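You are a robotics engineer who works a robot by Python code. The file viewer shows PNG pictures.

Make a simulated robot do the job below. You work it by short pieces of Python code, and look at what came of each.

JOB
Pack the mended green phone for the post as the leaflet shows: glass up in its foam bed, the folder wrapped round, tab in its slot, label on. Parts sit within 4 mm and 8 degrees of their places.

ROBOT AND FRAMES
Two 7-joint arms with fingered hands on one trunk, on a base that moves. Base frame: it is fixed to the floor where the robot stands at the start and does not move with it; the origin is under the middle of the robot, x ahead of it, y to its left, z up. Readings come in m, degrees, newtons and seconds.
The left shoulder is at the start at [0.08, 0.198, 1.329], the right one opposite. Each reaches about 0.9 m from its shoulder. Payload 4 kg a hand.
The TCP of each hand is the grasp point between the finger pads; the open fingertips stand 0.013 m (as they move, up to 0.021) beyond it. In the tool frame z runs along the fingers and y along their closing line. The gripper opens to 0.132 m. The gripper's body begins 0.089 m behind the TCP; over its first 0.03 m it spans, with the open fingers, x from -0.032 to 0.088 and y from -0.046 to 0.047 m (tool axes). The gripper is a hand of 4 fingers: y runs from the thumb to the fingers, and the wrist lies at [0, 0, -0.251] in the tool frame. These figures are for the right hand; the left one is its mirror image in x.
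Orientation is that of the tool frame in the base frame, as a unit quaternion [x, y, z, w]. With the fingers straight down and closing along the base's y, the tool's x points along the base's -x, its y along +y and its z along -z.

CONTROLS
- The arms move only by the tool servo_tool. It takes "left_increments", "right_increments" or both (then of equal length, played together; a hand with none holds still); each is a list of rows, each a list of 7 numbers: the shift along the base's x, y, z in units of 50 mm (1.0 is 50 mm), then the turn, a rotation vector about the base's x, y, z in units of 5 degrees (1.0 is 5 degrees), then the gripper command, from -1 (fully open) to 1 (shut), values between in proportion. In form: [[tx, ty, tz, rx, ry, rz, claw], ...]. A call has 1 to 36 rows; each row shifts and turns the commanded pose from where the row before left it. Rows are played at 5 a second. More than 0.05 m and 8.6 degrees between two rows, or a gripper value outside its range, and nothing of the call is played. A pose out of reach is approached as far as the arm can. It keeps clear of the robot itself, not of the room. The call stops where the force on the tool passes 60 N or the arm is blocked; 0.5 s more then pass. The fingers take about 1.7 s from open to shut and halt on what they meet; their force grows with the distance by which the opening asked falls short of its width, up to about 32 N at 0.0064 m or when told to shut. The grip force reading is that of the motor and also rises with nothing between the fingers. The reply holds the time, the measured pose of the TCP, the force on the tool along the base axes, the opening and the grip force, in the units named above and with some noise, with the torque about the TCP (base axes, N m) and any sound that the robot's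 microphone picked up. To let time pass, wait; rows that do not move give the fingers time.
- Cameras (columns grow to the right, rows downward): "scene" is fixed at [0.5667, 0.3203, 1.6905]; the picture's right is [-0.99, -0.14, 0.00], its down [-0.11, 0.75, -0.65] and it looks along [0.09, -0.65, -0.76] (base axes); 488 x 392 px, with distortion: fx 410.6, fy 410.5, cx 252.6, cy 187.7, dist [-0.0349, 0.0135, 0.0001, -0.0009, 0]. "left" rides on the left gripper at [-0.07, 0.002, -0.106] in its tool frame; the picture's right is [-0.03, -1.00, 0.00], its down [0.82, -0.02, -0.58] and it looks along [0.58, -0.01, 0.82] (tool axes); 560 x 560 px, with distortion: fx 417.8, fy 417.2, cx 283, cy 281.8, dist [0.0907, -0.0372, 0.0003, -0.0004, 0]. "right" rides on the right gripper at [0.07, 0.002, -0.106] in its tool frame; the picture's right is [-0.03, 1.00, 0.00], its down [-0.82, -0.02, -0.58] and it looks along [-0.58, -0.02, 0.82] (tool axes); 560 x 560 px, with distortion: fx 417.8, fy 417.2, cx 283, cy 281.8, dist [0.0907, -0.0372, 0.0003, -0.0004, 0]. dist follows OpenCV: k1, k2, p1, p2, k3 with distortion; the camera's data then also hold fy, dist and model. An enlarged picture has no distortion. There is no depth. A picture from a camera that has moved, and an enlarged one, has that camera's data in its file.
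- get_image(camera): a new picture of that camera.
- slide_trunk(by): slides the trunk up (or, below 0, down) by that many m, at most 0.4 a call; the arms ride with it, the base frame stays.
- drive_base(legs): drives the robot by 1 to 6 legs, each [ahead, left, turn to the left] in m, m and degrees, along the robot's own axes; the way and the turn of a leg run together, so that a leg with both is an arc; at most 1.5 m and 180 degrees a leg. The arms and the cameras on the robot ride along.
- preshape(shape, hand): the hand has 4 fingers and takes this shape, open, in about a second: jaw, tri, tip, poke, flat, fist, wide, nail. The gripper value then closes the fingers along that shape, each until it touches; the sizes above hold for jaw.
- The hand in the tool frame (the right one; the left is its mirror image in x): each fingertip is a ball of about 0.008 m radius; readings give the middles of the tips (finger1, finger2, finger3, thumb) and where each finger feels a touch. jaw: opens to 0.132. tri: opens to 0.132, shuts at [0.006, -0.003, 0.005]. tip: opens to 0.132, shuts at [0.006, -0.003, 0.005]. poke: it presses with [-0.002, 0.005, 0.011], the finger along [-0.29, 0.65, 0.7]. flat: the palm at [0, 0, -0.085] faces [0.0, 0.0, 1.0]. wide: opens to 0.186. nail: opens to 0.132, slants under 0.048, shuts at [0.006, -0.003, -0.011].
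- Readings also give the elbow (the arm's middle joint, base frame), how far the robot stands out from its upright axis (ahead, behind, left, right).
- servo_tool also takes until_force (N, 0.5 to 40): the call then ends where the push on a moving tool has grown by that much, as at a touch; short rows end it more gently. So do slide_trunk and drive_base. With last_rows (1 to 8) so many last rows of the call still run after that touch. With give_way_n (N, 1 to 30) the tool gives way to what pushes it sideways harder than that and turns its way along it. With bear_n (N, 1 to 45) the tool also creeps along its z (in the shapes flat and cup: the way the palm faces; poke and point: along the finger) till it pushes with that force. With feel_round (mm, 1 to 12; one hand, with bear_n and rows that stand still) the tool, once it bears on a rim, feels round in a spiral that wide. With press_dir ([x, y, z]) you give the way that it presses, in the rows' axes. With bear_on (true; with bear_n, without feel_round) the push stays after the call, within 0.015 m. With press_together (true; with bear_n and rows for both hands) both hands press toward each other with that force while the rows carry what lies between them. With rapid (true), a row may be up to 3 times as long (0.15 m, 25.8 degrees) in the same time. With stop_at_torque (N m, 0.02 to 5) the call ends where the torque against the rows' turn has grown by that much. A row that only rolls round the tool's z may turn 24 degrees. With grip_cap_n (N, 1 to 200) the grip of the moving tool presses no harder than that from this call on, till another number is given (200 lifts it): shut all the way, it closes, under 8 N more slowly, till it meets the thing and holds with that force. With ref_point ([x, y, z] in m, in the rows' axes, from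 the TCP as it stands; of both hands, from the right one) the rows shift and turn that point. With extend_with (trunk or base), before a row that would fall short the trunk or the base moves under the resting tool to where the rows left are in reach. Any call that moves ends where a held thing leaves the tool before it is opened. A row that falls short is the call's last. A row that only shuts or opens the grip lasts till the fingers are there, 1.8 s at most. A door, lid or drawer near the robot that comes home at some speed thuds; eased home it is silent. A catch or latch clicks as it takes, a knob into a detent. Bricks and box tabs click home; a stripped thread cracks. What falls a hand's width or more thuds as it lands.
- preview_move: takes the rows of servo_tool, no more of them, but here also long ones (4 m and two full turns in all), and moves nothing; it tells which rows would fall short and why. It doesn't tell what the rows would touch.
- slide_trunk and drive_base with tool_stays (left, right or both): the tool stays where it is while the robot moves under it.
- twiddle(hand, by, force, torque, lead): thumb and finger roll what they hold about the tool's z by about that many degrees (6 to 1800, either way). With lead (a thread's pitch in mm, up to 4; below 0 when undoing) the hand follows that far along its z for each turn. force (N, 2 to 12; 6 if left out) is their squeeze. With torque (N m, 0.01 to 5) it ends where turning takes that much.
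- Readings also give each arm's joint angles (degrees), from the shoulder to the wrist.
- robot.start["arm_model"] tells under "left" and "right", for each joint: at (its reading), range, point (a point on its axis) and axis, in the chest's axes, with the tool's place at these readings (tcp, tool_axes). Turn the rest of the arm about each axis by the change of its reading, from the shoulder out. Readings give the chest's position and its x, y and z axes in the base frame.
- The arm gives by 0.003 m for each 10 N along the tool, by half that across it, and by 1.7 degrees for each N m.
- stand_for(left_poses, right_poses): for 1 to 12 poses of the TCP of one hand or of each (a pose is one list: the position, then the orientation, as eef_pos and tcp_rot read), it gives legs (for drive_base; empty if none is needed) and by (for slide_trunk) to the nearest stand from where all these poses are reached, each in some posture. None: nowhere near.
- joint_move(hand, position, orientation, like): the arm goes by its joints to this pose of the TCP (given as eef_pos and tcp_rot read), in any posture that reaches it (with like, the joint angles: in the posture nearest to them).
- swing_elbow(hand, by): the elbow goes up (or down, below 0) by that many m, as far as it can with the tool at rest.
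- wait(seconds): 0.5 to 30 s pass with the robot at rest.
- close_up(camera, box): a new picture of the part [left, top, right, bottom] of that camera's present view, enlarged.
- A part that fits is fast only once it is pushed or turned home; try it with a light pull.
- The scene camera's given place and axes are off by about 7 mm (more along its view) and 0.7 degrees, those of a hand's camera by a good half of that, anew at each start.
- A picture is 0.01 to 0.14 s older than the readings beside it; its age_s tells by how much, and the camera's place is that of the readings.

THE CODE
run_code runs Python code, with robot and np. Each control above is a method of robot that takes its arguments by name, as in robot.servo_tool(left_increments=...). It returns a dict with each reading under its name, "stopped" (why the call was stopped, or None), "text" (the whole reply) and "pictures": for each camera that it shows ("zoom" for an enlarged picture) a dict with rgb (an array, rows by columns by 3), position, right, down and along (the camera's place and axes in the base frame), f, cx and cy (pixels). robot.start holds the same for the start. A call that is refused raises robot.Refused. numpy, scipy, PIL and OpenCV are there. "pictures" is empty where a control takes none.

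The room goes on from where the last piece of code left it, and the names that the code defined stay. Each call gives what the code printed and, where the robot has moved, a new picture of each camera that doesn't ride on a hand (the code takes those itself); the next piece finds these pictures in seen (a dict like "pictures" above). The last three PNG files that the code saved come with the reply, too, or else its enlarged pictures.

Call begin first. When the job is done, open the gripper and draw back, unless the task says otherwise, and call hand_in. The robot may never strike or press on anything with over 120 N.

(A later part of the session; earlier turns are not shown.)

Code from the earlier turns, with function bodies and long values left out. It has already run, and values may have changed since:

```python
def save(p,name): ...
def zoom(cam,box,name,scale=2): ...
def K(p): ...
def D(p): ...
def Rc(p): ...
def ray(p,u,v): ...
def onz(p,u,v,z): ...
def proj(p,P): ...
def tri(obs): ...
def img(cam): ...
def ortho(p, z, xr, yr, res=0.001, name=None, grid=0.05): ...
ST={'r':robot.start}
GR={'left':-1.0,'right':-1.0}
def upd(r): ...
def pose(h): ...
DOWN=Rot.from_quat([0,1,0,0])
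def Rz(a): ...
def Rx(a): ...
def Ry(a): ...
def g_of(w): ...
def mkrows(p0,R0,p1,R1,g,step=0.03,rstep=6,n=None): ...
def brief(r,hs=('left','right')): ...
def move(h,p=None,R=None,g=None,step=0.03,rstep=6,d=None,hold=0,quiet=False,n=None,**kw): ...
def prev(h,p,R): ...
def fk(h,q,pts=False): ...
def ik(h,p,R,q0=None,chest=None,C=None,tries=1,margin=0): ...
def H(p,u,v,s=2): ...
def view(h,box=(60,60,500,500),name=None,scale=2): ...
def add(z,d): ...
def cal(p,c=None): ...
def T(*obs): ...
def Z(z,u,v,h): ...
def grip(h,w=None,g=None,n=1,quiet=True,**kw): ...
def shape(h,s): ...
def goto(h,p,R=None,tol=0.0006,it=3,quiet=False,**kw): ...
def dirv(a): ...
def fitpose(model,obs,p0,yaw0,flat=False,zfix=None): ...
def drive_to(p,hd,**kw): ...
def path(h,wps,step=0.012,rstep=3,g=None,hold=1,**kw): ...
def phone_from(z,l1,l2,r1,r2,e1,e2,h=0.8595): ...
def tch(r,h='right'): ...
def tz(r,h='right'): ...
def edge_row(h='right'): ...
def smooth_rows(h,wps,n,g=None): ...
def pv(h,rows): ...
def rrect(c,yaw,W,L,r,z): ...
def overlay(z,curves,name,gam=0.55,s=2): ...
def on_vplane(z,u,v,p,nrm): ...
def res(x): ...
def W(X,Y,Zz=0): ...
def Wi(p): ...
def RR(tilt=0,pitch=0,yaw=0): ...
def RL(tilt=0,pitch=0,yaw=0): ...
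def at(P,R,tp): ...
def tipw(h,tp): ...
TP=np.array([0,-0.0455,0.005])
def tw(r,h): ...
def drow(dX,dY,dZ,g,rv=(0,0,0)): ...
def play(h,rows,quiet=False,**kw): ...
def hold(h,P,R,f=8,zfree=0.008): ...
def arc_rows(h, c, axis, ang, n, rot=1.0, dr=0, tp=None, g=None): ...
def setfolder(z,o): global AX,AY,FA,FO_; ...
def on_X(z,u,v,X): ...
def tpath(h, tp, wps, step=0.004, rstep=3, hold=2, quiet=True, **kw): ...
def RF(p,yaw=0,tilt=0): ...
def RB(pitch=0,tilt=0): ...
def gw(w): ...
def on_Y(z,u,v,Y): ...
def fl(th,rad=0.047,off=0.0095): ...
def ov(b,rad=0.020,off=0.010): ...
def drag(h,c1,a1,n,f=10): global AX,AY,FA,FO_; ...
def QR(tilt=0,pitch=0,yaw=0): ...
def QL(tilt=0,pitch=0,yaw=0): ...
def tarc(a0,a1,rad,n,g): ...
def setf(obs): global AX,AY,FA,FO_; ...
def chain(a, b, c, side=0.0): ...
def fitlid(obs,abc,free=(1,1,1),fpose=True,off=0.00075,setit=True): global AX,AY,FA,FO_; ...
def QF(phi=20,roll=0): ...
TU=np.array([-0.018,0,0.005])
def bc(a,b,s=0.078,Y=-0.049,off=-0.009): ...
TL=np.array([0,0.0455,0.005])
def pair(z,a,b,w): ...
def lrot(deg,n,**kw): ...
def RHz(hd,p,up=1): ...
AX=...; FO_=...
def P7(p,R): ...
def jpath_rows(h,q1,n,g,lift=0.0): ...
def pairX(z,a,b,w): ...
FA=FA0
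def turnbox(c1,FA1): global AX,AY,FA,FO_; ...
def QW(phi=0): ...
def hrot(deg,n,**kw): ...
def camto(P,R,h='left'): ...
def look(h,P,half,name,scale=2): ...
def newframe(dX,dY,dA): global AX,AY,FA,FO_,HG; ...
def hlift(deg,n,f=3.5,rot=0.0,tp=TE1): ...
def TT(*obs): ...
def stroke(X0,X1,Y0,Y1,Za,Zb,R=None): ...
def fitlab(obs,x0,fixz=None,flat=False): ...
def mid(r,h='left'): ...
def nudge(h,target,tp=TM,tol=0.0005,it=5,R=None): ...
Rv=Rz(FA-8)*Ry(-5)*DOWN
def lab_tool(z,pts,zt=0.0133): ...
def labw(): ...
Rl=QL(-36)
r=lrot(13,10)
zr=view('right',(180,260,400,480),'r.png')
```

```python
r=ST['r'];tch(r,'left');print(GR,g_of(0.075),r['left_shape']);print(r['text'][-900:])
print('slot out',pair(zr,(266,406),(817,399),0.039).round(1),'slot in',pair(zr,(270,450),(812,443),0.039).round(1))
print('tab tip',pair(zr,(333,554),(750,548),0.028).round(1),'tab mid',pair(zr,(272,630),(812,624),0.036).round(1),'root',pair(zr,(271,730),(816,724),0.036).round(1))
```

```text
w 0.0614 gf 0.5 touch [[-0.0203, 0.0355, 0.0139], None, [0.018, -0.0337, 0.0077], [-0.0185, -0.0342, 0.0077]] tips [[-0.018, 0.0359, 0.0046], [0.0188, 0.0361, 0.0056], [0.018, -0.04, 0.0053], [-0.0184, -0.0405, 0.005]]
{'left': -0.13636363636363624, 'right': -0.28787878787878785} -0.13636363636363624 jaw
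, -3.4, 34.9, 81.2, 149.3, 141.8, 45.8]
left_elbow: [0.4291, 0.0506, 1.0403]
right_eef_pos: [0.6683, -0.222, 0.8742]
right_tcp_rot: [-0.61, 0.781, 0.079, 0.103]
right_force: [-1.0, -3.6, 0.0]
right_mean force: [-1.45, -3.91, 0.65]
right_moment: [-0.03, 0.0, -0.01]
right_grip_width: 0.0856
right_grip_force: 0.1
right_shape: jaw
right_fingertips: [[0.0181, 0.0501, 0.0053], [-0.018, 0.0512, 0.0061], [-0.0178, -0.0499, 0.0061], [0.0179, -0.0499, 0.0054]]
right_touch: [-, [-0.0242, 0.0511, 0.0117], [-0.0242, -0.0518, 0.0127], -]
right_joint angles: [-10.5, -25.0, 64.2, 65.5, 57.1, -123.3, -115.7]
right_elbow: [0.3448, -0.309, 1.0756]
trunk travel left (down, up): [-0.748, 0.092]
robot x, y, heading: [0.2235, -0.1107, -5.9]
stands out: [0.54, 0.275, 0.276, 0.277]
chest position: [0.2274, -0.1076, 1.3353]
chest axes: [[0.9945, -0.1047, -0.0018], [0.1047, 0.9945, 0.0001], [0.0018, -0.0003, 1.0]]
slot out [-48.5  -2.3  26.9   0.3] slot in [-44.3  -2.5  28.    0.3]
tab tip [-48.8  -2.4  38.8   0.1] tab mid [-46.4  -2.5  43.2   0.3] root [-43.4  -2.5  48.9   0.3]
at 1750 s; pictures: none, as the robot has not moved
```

```python
r=play('right',[list(-0.001*AX/0.05)+[0,0,0,GR['right']]]*3+[[0]*6+[GR['right']]]*3,quiet=True);tw(r,'right');tw(r,'left');tch(r,'left')
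zr=view('right',(180,260,400,480),'r.png')
```

```text
tips [[-98.2, 49.4, 12.3], [-62.8, 49.1, 20.5], [-63.8, -52.2, 21.7], [-98.3, -50.6, 12.1]]
  touch [None, [-56.5, 50.3, 19.0], None, None] F [-0.26, -1.44, 0.44]
  tips [[-19.1, 17.5, 53.5], [-19.7, -19.3, 52.7], [49.1, -18.7, 24.1], [49.0, 17.2, 23.2]]
  touch [None, None, [42.7, -19.6, 22.9], [42.9, 16.8, 23.3]] F [0.6, 1.62, 0.55]
   w 0.0604 gf 0.3 touch [None, None, [0.019, -0.033, 0.0084], [-0.0174, -0.033, 0.0079]] tips [[-0.018, 0.0359, 0.0046], [0.0188, 0.0361, 0.0056], [0.0181, -0.0384, 0.0048], [-0.0178, -0.0386, 0.0056]]
at 1752 s; pictures: scene, r.png
```

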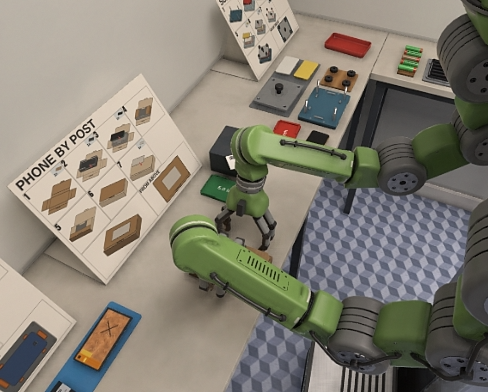

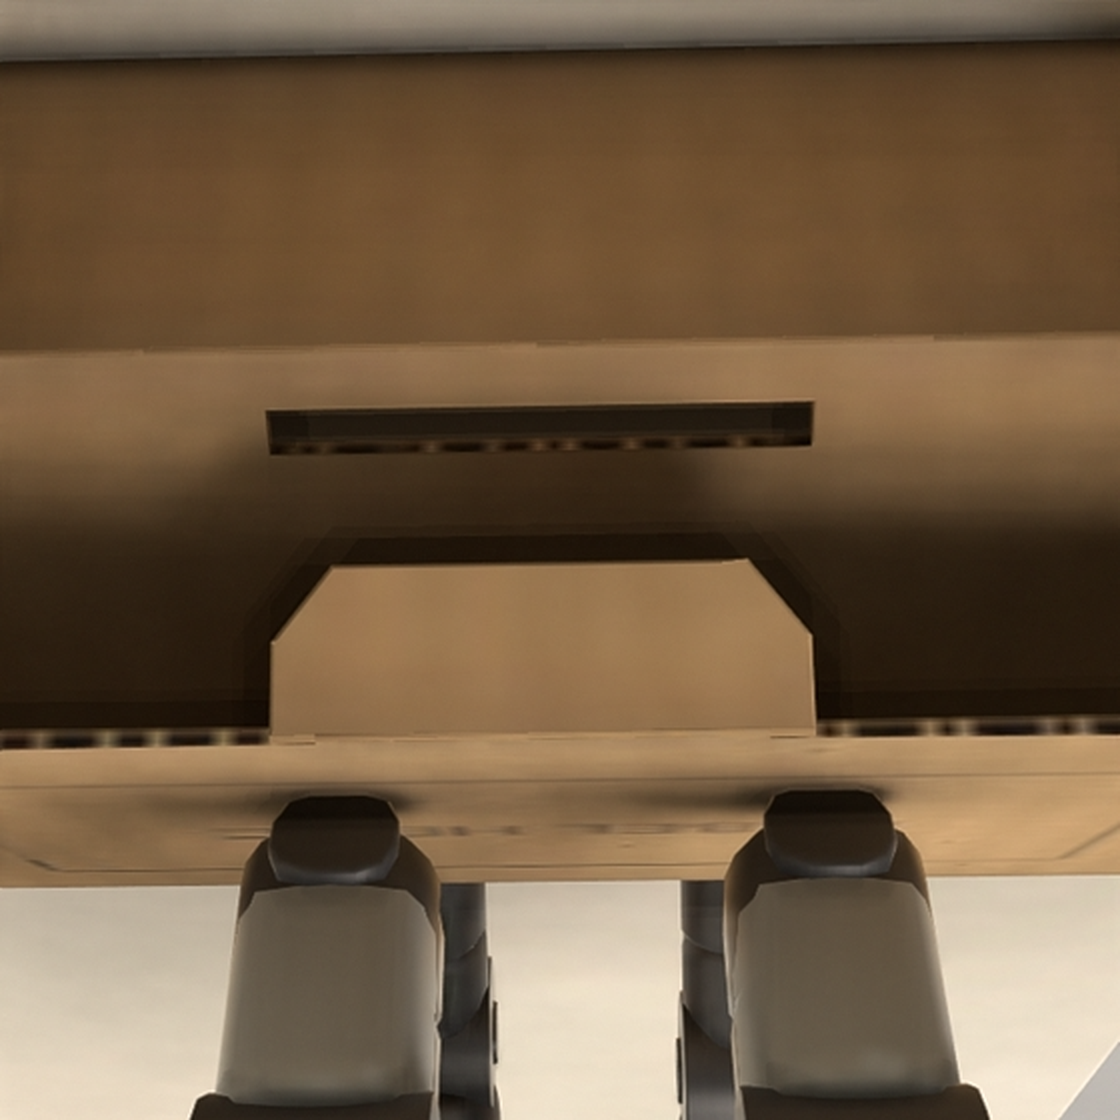

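```python
r=play('right',[list(-0.00083*AX/0.05)+[0,0,0,GR['right']]]*3+[[0]*6+[GR['right']]]*3,quiet=True);tw(r,'right');tw(r,'left');tch(r,'left')
zr=view('right',(180,260,400,480),'r.png')
```

```text
tips [[-101.1, 49.3, 11.7], [-66.3, 50.2, 21.3], [-66.3, -51.8, 21.7], [-101.1, -50.7, 11.7]]
  touch [None, [-57.9, 50.0, 22.9], [-58.0, -50.9, 21.9], None] F [-0.29, -0.25, -0.32]
  tips [[-19.1, 17.6, 53.5], [-19.7, -19.2, 52.7], [49.1, -18.6, 24.0], [49.0, 17.3, 23.2]]
  touch [None, None, [41.3, -19.2, 23.9], [42.4, 18.2, 23.3]] F [0.27, 1.3, 0.19]
   w 0.0601 gf 0.8 touch [None, None, [0.0187, -0.0313, 0.008], [-0.0187, -0.0325, 0.0081]] tips [[-0.018, 0.0359, 0.0046], [0.0188, 0.0361, 0.0056], [0.0181, -0.0384, 0.0048], [-0.0178, -0.0386, 0.0056]]
at 1754 s; pictures: scene, r.png
```

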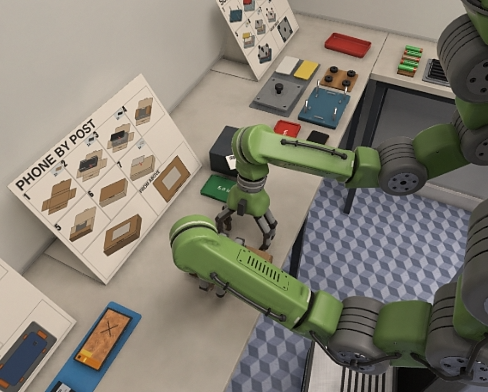

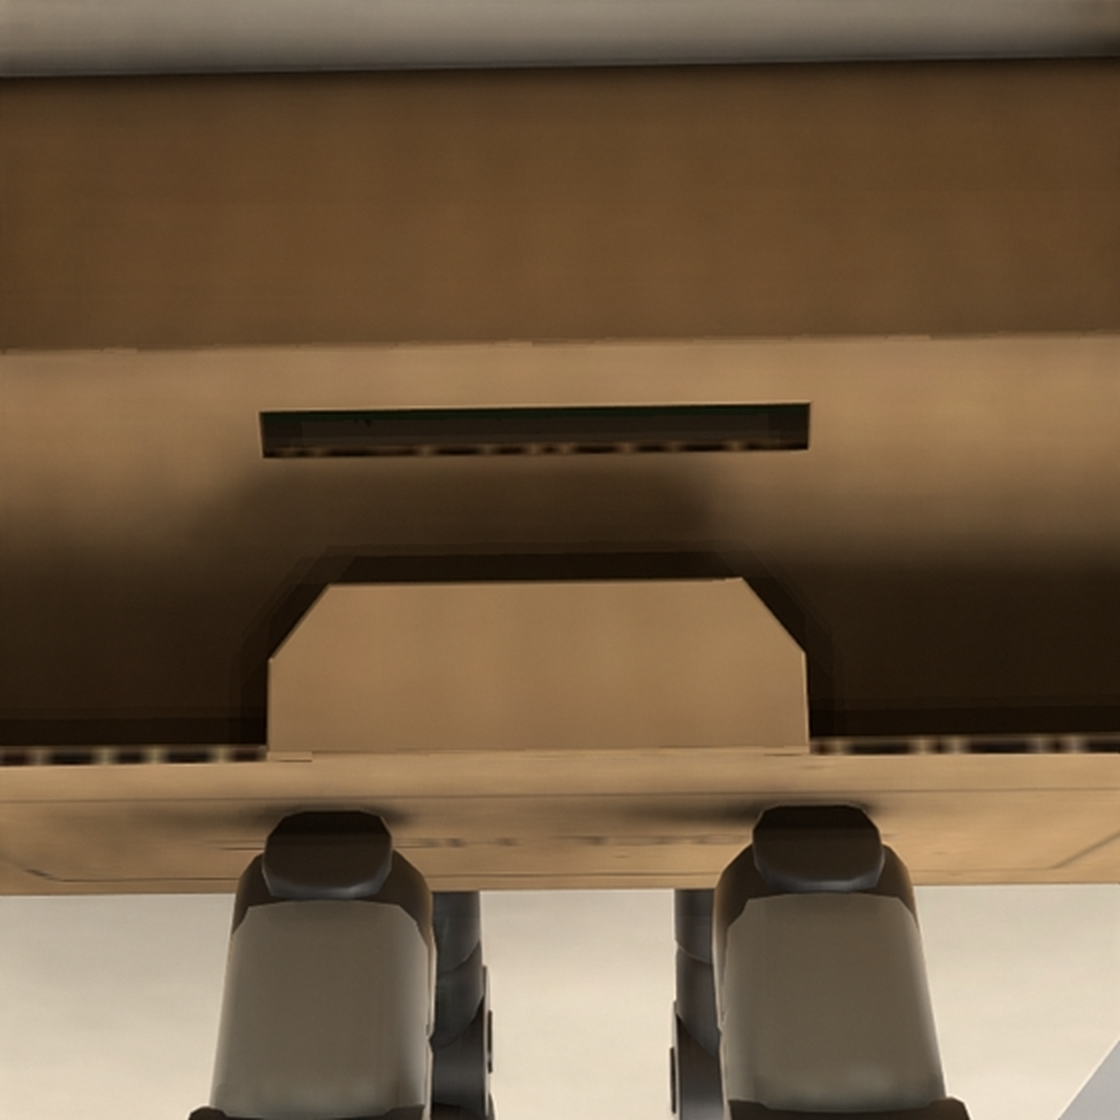

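```python
print('slot out',pair(zr,(259,411),(812,402),0.039).round(1),'slot in',pair(zr,(263,459),(808,450),0.039).round(1))
print('tab tip',pair(zr,(329,585),(742,577),0.028).round(1),'tab mid',pair(zr,(269,659),(806,653),0.036).round(1),'root',pair(zr,(267,761),(809,754),0.036).round(1))
TP_=TP.copy();TP=np.array([0,-0.0385,0.005]);TL=np.array([0,0.036,0.005])
r=lrot(5.5,6);tch(r,'left')
zr=view('right',(180,260,400,480),'r.png')
```

```text
slot out [-53.6  -3.5  28.5   0.2] slot in [-49.5  -3.6  30.    0.2]
tab tip [-51.1  -3.7  40.8   0. ] tab mid [-49.3  -3.6  45.4   0.3] root [-46.3  -3.7  51.2   0.2]
  tips [[-21.4, 16.4, 47.5], [-22.0, -20.4, 46.7], [49.6, -19.3, 25.1], [48.5, 16.1, 24.9]]
  touch [[-23.6, 17.4, 38.7], None, [42.4, -20.1, 24.5], [42.8, 16.1, 25.1]] F [-0.32, 1.71, 1.85]
  tips [[-101.1, 49.5, 12.0], [-65.8, 49.1, 20.4], [-66.7, -51.1, 22.0], [-101.2, -50.5, 11.8]]
  touch [None, [-59.5, 48.2, 21.6], [-58.5, -50.2, 22.0], None] F [-0.13, -1.1, -0.06]
[] None
   w 0.0595 gf 0.8 touch [[-0.019, 0.0353, 0.0137], None, [0.0183, -0.032, 0.0071], [-0.0179, -0.0321, 0.0064]] tips [[-0.018, 0.0359, 0.0046], [0.0188, 0.0361, 0.0056], [0.0174, -0.0387, 0.0044], [-0.018, -0.0376, 0.0049]]
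at 1757 s; pictures: scene, r.png
```

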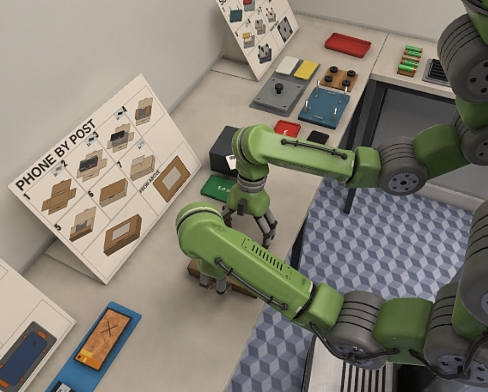

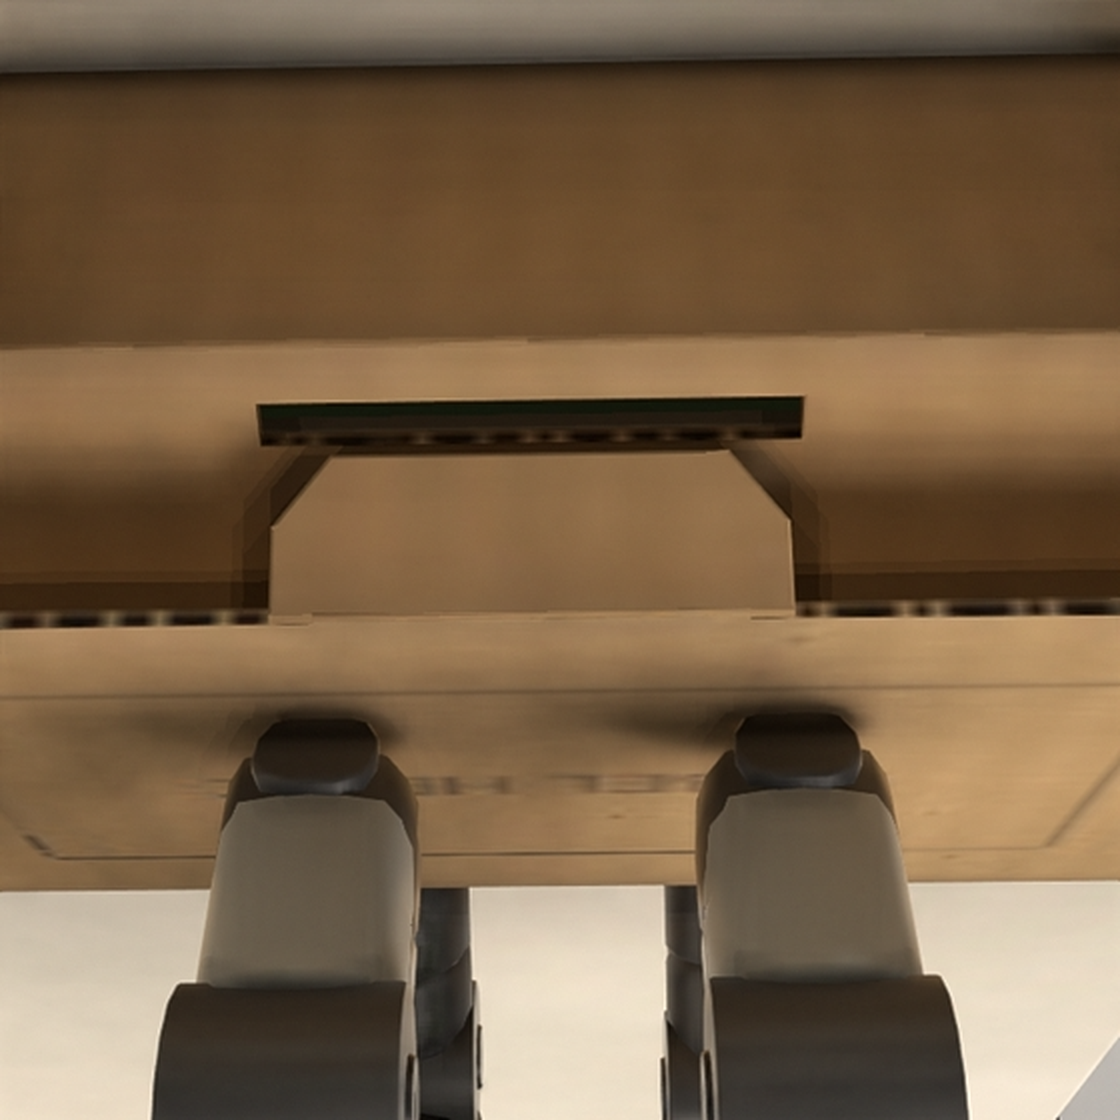

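```python
print('slot out',pair(zr,(256,404),(805,395),0.039).round(1),'slot in',pair(zr,(260,447),(802,438),0.039).round(1))
print('tab tip',pair(zr,(332,456),(730,450),0.028).round(1),'tab mid',pair(zr,(271,527),(791,520),0.036).round(1),'root',pair(zr,(270,624),(796,617),0.036).round(1))
r=lrot(3.5,6,until_force=3);tch(r,'left')
zr=view('right',(180,260,400,480),'r.png')
```

```text
slot out [-53.1  -3.6  27.8   0.2] slot in [-49.5  -3.7  29.2   0.2]
tab tip [-52.   -3.6  31.5   0.1] tab mid [-51.   -3.7  36.5   0.2] root [-48.2  -3.7  42.5   0.2]
  tips [[-24.1, 16.1, 41.9], [-24.4, -20.7, 41.0], [48.5, -19.2, 24.1], [47.2, 16.2, 23.8]]
  touch [[-26.3, 16.6, 33.0], [-26.4, -19.3, 33.7], [40.8, -19.3, 23.1], [41.7, 15.4, 23.7]] F [1.52, 1.26, 1.67]
  tips [[-101.2, 49.4, 11.9], [-66.4, 50.0, 21.3], [-65.9, -52.0, 20.3], [-101.3, -50.6, 11.9]]
  touch [None, [-59.2, 49.6, 22.8], [-58.7, -51.9, 21.4], None] F [-0.38, -0.77, -0.16]
['heard: click'] None
   w 0.0594 gf 0.6 touch [[-0.0186, 0.0359, 0.0138], [0.0173, 0.0363, 0.0132], [0.0175, -0.0315, 0.0072], [-0.0172, -0.0323, 0.0064]] tips [[-0.018, 0.0359, 0.0046], [0.0188, 0.0361, 0.0056], [0.0174, -0.0387, 0.0044], [-0.018, -0.0376, 0.0049]]
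at 1759 s; pictures: scene, r.png
```

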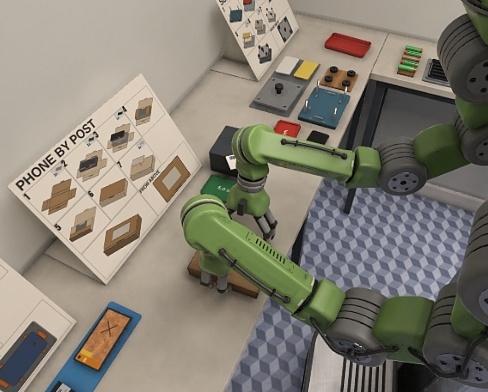

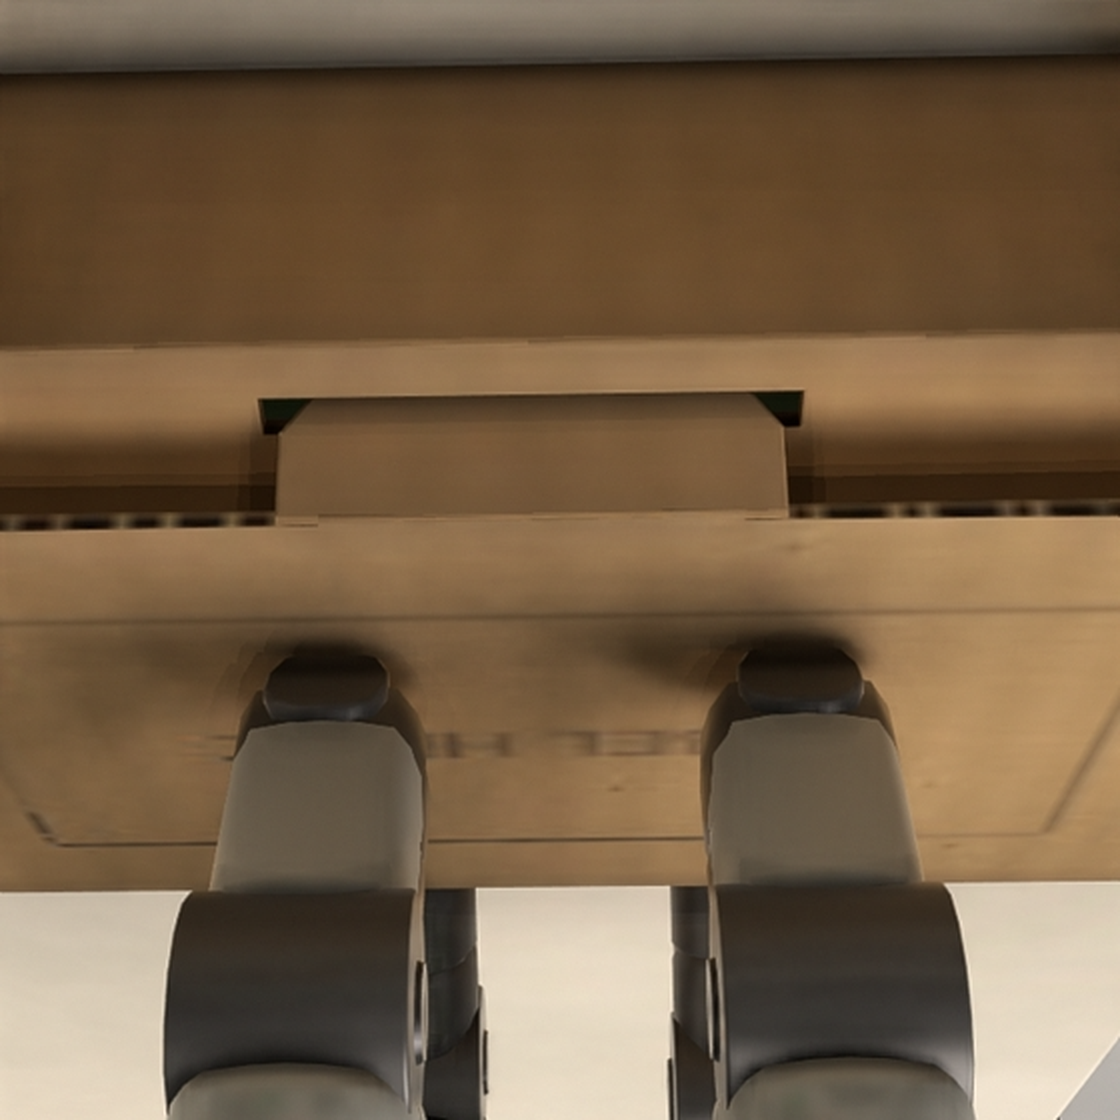

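```python
r=lrot(3.5,6,until_force=7)
r=play('right',[list(0.0007*AX/0.05)+[0,0,0,GR['right']]]*3+[[0]*6+[GR['right']]]*3,quiet=True);tw(r,'right');print([l for l in r['text'].split('\n') if 'heard' in l])
r=play('left',[[0,0,-0.0005/0.05,0,0,0,GR['left']]]*8+[[0]*6+[GR['left']]]*3,quiet=True,until_force=5);tw(r,'left');print([l for l in r['text'].split('\n') if 'heard' in l],r['stopped'])
zr=view('right',(140,240,440,480),'r.png');tw(ST['r'],'left')
```

```text
tips [[-25.0, 17.0, 39.4], [-24.1, -18.7, 38.6], [48.1, -18.7, 25.4], [47.1, 16.7, 25.2]]
  touch [[-27.4, 16.7, 29.2], [-27.0, -20.1, 30.4], [40.0, -19.9, 24.6], [39.6, 16.4, 24.9]] F [-0.18, 1.75, 5.2]
  tips [[-101.2, 49.6, 11.9], [-66.3, 50.0, 21.8], [-67.3, -50.8, 22.3], [-101.4, -50.4, 11.9]]
  touch [None, [-59.7, 49.5, 22.2], [-59.2, -50.3, 21.6], None] F [0.08, -1.56, 0.27]
['heard: click'] None
  tips [[-100.6, 49.6, 11.6], [-65.0, 50.2, 20.1], [-66.5, -51.6, 21.4], [-100.7, -50.4, 11.6]]
  touch [None, [-59.1, 50.3, 18.8], [-58.8, -52.1, 21.5], None] F [-0.8, -3.97, 1.29]
[]
  tips [[-24.0, 16.2, 36.2], [-23.1, -19.5, 35.4], [49.8, -20.3, 21.2], [48.1, 15.9, 22.0]]
  touch [[-25.5, 16.2, 27.0], [-25.8, -20.9, 26.7], [42.1, -20.1, 20.6], [42.3, 15.3, 21.2]] F [-0.47, 3.45, 6.61]
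['heard: click'] None
  tips [[-24.0, 16.2, 36.2], [-23.1, -19.5, 35.4], [49.8, -20.3, 21.2], [48.1, 15.9, 22.0]]
  touch [[-25.2, 16.4, 27.0], [-26.5, -21.2, 27.7], [42.0, -20.0, 20.7], [42.8, 15.5, 21.0]] F [-0.32, 3.76, 6.78]
at 1766 s; pictures: scene, r.png
```

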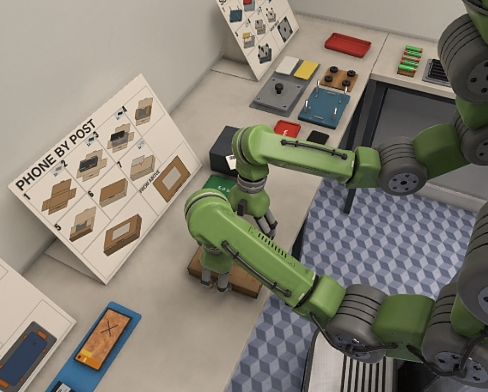

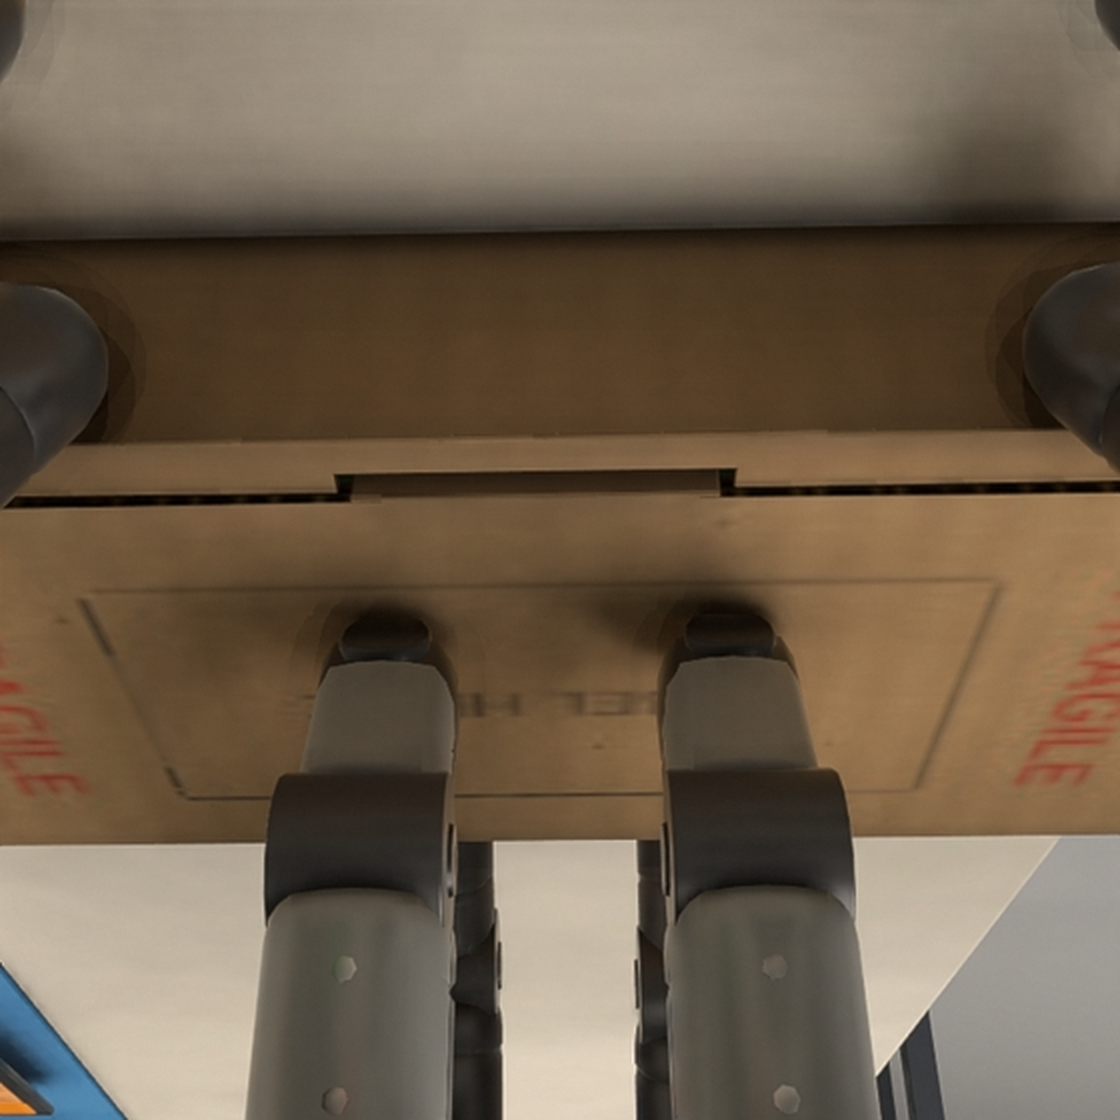

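```python
upd(robot.wait(seconds=5))
r=play('right',[list(-0.0015*AX/0.05)+[0,0,0,GR['right']]]*6+[[0]*6+[GR['right']]],quiet=True);tw(r,'right');print([l for l in r['text'].split('\n') if 'heard' in l])
r=play('left',[list((0.0006*AX+[0,0,0.0007])/0.05)+[0,0,0,GR['left']]]*12+[[0]*6+[GR['left']]],quiet=True);tw(r,'left');print([l for l in r['text'].split('\n') if 'heard' in l],r['stopped']);tch(r,'left')
r=move('left',d=list(0.004*AX+[0,0,0.03]),step=0.005,quiet=True);tw(r,'left');print([l for l in r['text'].split('\n') if 'heard' in l],r['stopped'])
zr=view('right',(140,240,440,480),'r.png')
```

```text
tips [[-108.8, 51.7, 12.2], [-74.2, 51.7, 20.4], [-73.5, -49.7, 21.0], [-109.0, -48.3, 12.2]]
  touch [None, None, None, None] F [0.0, 0.2, -0.3]
[]
  tips [[-25.6, 17.2, 42.9], [-25.8, -19.5, 42.4], [63.0, -20.2, 26.5], [63.4, 16.8, 26.5]]
  touch [None, None, None, None] F [-0.1, 0.5, 0.1]
[] None
   w 0.074 gf 0.1 touch None tips [[-0.0185, 0.0452, 0.005], [0.0182, 0.0453, 0.0054], [0.0188, -0.0449, 0.0048], [-0.0182, -0.0453, 0.0049]]
  tips [[-22.2, 17.6, 72.7], [-22.4, -19.1, 72.2], [66.4, -19.8, 56.3], [66.8, 17.2, 56.3]]
  touch [None, None, None, None] F [-0.1, 0.2, -0.2]
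[] None
at 1777 s; pictures: scene, r.png
```

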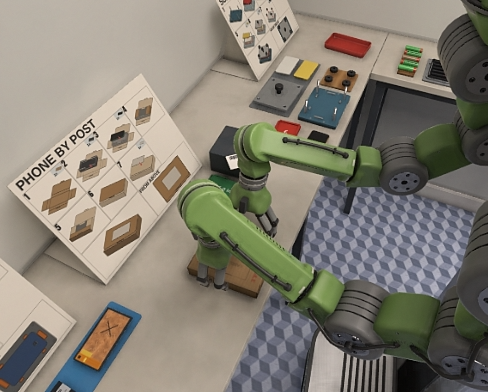

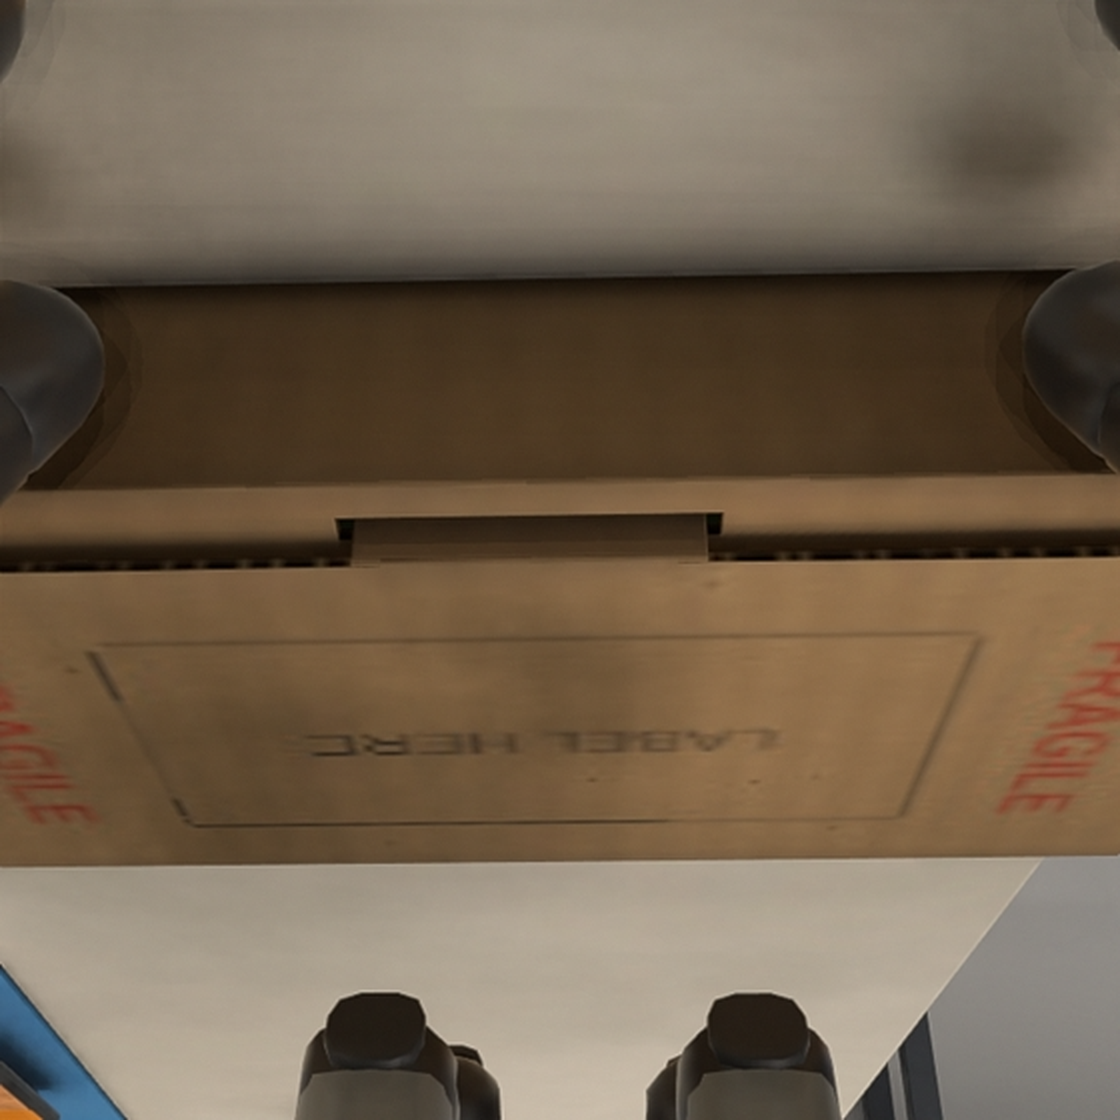

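```python
TP=TP_.copy();TL=np.array([0,0.0455,0.005])
r=tpath('right',TU,[((-0.10,0,0.075),QF(15))],step=0.008)
zr=view('right',(100,200,480,560),'r.png')
rows=smooth_rows('right',[(np.array([0.655,-0.35,0.98]),QF(10)),(np.array([0.65,-0.47,0.995]),Rv),(np.array([0.58,-0.58,0.995]),Rz(-20)*Rv),(np.array([0.50,-0.66,0.99]),Rz(-35)*Rv)],36)
t=pv('right',rows)['text']
if 'every row' in t:
    r=play('right',rows,quiet=True);print(r['right_joint angles'])
r=grip('left',0.122,n=2)
r=move('left',W(-0.005,0,0.085),QL(0),step=0.01,rstep=3,quiet=True);tw(r,'left')
zl=view('left',(60,0,500,440),'l.png');zs=zoom('scene',[170,130,310,315],'s.png');zs['hand']='scene'
```

```text
tips [[-132.9, 50.0, 65.7], [-98.3, 49.9, 73.9], [-97.6, -51.5, 74.5], [-133.1, -50.0, 65.7]]
  touch [None, None, None, None] F [-0.16, 0.11, 0.53]
PREVIEW every row is in reach
right fingertips at the last pose, as now bent (base frame): [[0.458, -0.629, 0.982], [0.488, -0.609, 0.985], [0.545, -0.693, 0.985], [0.515, -0.712, 0.983]]
[55.3, -18.1, 86.1, 46.8, 70.4, -153.4, -118.7]
  tips [[-73.6, 17.5, 79.1], [-74.0, -18.1, 79.1], [64.3, -18.6, 79.7], [64.4, 16.8, 79.0]]
  touch [None, None, None, None] F [0.3, -0.2, 0.4]
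at 1792 s; pictures: scene, r.png, l.png, s.png
```

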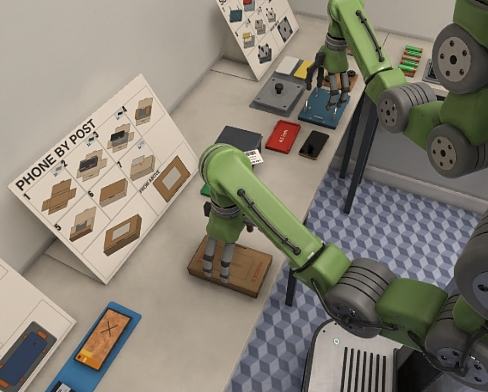

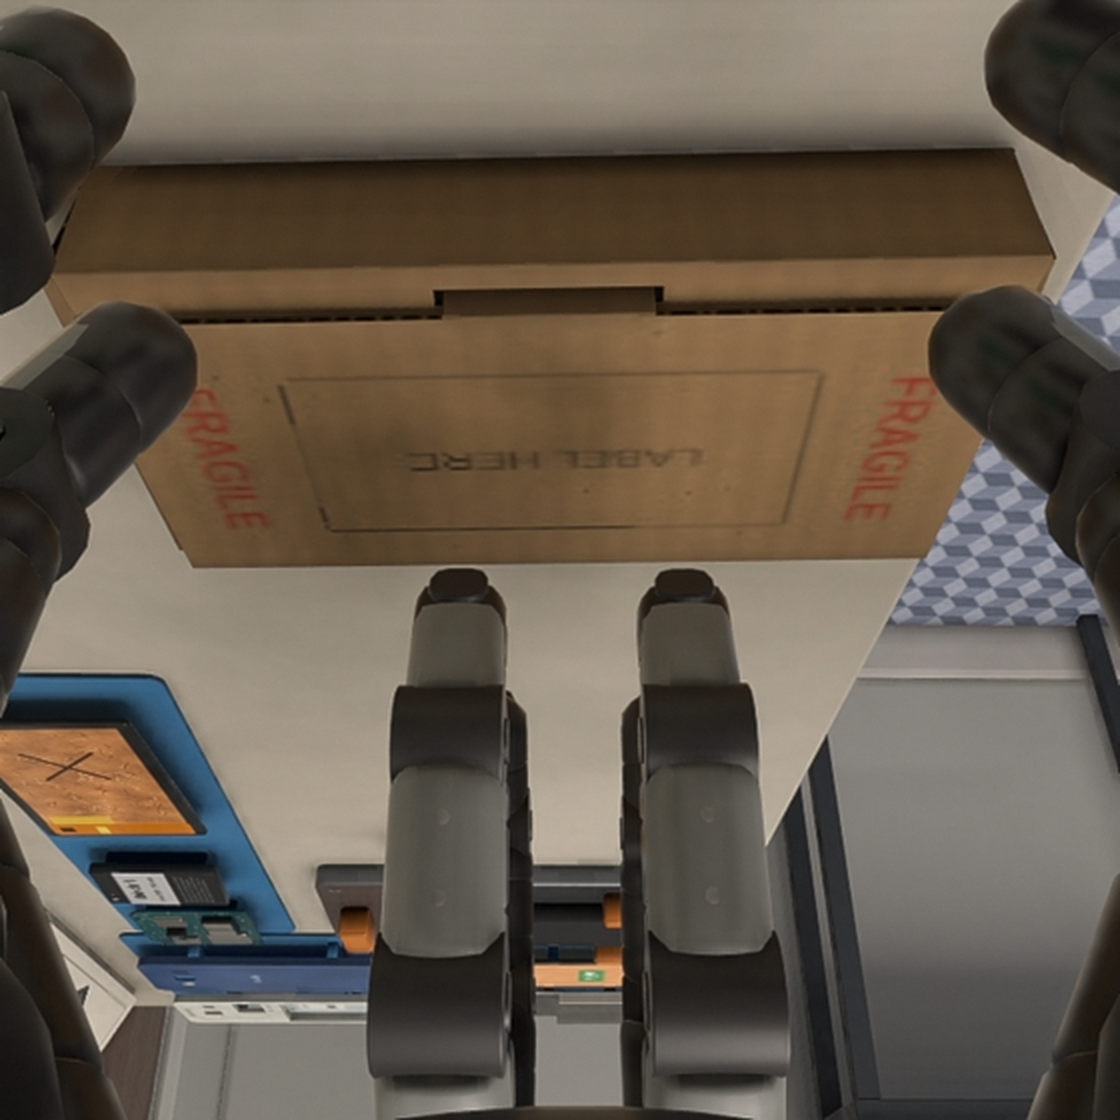

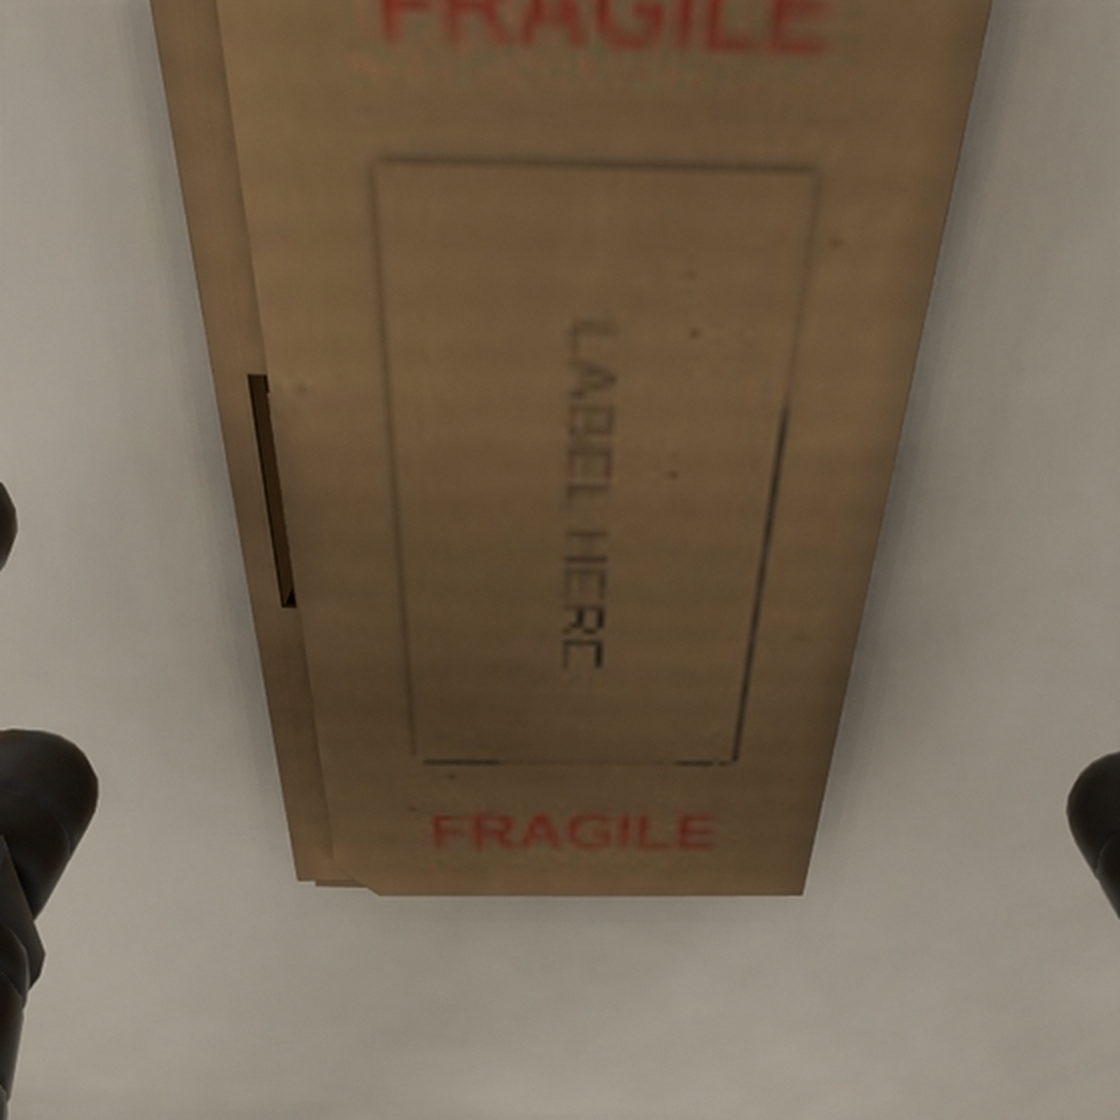

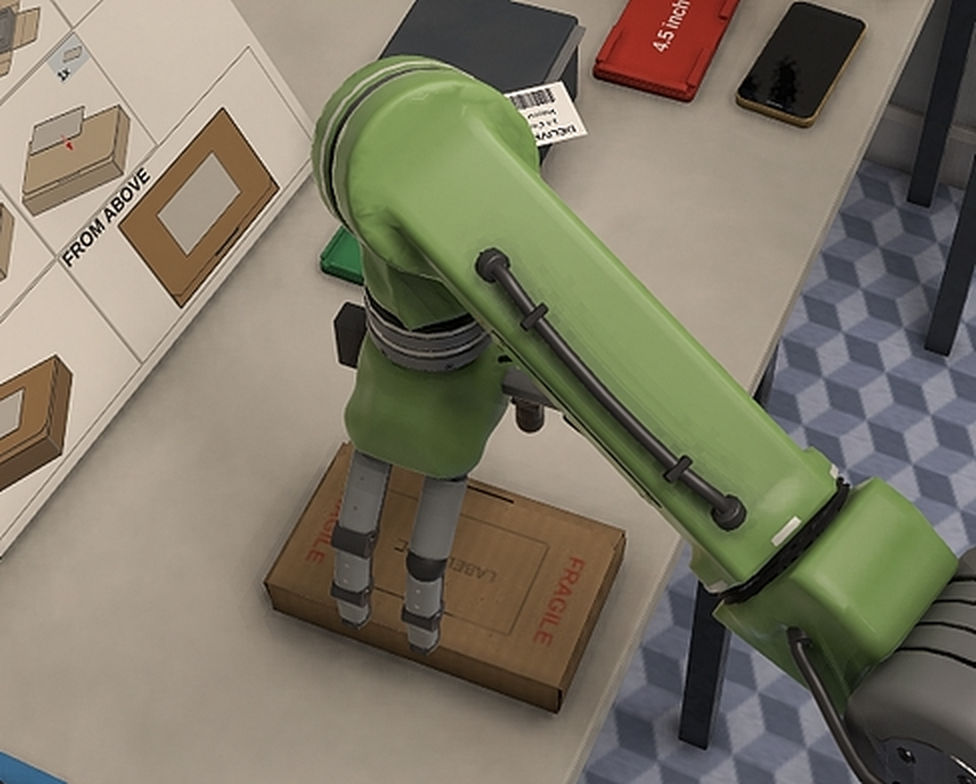

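```python
setf([(zr,'bfl',1013,149),(zr,'cl_bl',926,558),(zr,'cl_br',192,568),(zl,'cl_br',803,895),(zs,'cl_bl',561,685),(zs,'cl_br',264,584)]);print(FO_,FA)
r=goto('left',W(-0.001,0,0.06),QL(0),quiet=True,it=1,step=0.008)
r=move('left',W(-0.001,0,0.021),QL(0),step=0.004,quiet=True,until_force=3,hold=2);tw(r,'left');print(r['stopped'],r['left_joint angles'])
p0,R0=pose('left')
p=pv('left',smooth_rows('left',[(np.array([0.682,-0.148,0.8515])+Rz(-14).apply(Wi(p0)),Rz(-14-FA)*R0)],32))
```

```text
pose [ 0.6873 -0.151   0.8515] [76.1083  0.     -0.    ] rms px 1.32
[ 0.6873 -0.151   0.8515] 76.10834161442833
  tips [[-69.1, 17.8, 14.9], [-69.3, -17.8, 14.6], [69.0, -17.7, 14.5], [68.9, 17.7, 14.1]]
  touch [None, None, None, None] F [0.2, -0.25, 0.09]
None [-26.4, -0.3, 36.7, 72.4, 126.4, 139.7, 55.0]
PREVIEW every row is in reach
left fingertips at the last pose, as now bent (base frame): [[0.619, -0.115, 0.866], [0.61, -0.15, 0.866], [0.744, -0.183, 0.866], [0.752, -0.148, 0.866]]
at 1796 s; pictures: scene
```

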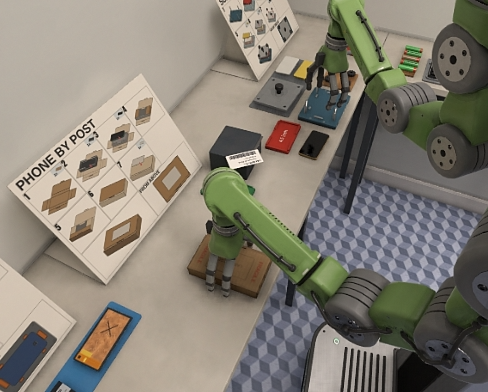

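```python
r=turnbox((0.682,-0.148),-14.0);print(FO_,FA)
p0,R0=pose('left')
rows=smooth_rows('left',[(W(-0.01,0,0.10),Rz(FA)*DOWN)],20)
t=pv('left',rows)['text']
if 'every row' in t:
    r=play('left',rows,quiet=True);print(r['left_joint angles'])
zl=view('left',(0,0,560,560),'l.png');zs=zoom('scene',[160,190,310,330],'s.png');zs['hand']='scene'
```

```text
tips [[-57.9, 17.2, 14.0], [-57.8, -18.1, 14.1], [56.1, -17.0, 13.6], [56.0, 18.4, 13.3]]
  touch [[-51.2, 18.2, 14.5], [-51.5, -17.8, 13.7], [51.5, -18.3, 13.4], [50.5, 18.5, 13.7]] F [-0.01, -0.05, -0.04]
0.1005 5.9 []
PREVIEW every row is in reach
left fingertips at the last pose, as now bent (base frame): [[0.63, -0.118, 0.865], [0.621, -0.152, 0.865], [0.732, -0.18, 0.865], [0.741, -0.145, 0.865]]
  tips [[-58.9, 16.6, 13.5], [-59.0, -18.7, 13.6], [54.9, -18.0, 13.1], [55.0, 17.4, 12.8]]
  touch [[-52.6, 17.2, 13.8], [-53.0, -18.4, 12.9], [49.1, -18.9, 13.2], [48.9, 17.4, 12.9]] F [-0.07, -0.28, 0.2]
None []
['heard: click']
[ 0.682  -0.148   0.8515] -14.0
PREVIEW every row is in reach
left fingertips at the last pose, as now bent (base frame): [[0.707, -0.082, 0.946], [0.672, -0.073, 0.946], [0.638, -0.209, 0.946], [0.673, -0.217, 0.946]]
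[-26.9, -18.7, 82.3, 44.4, 127.2, 138.6, -124.1]
at 1814 s; pictures: scene, l.png, s.png
```

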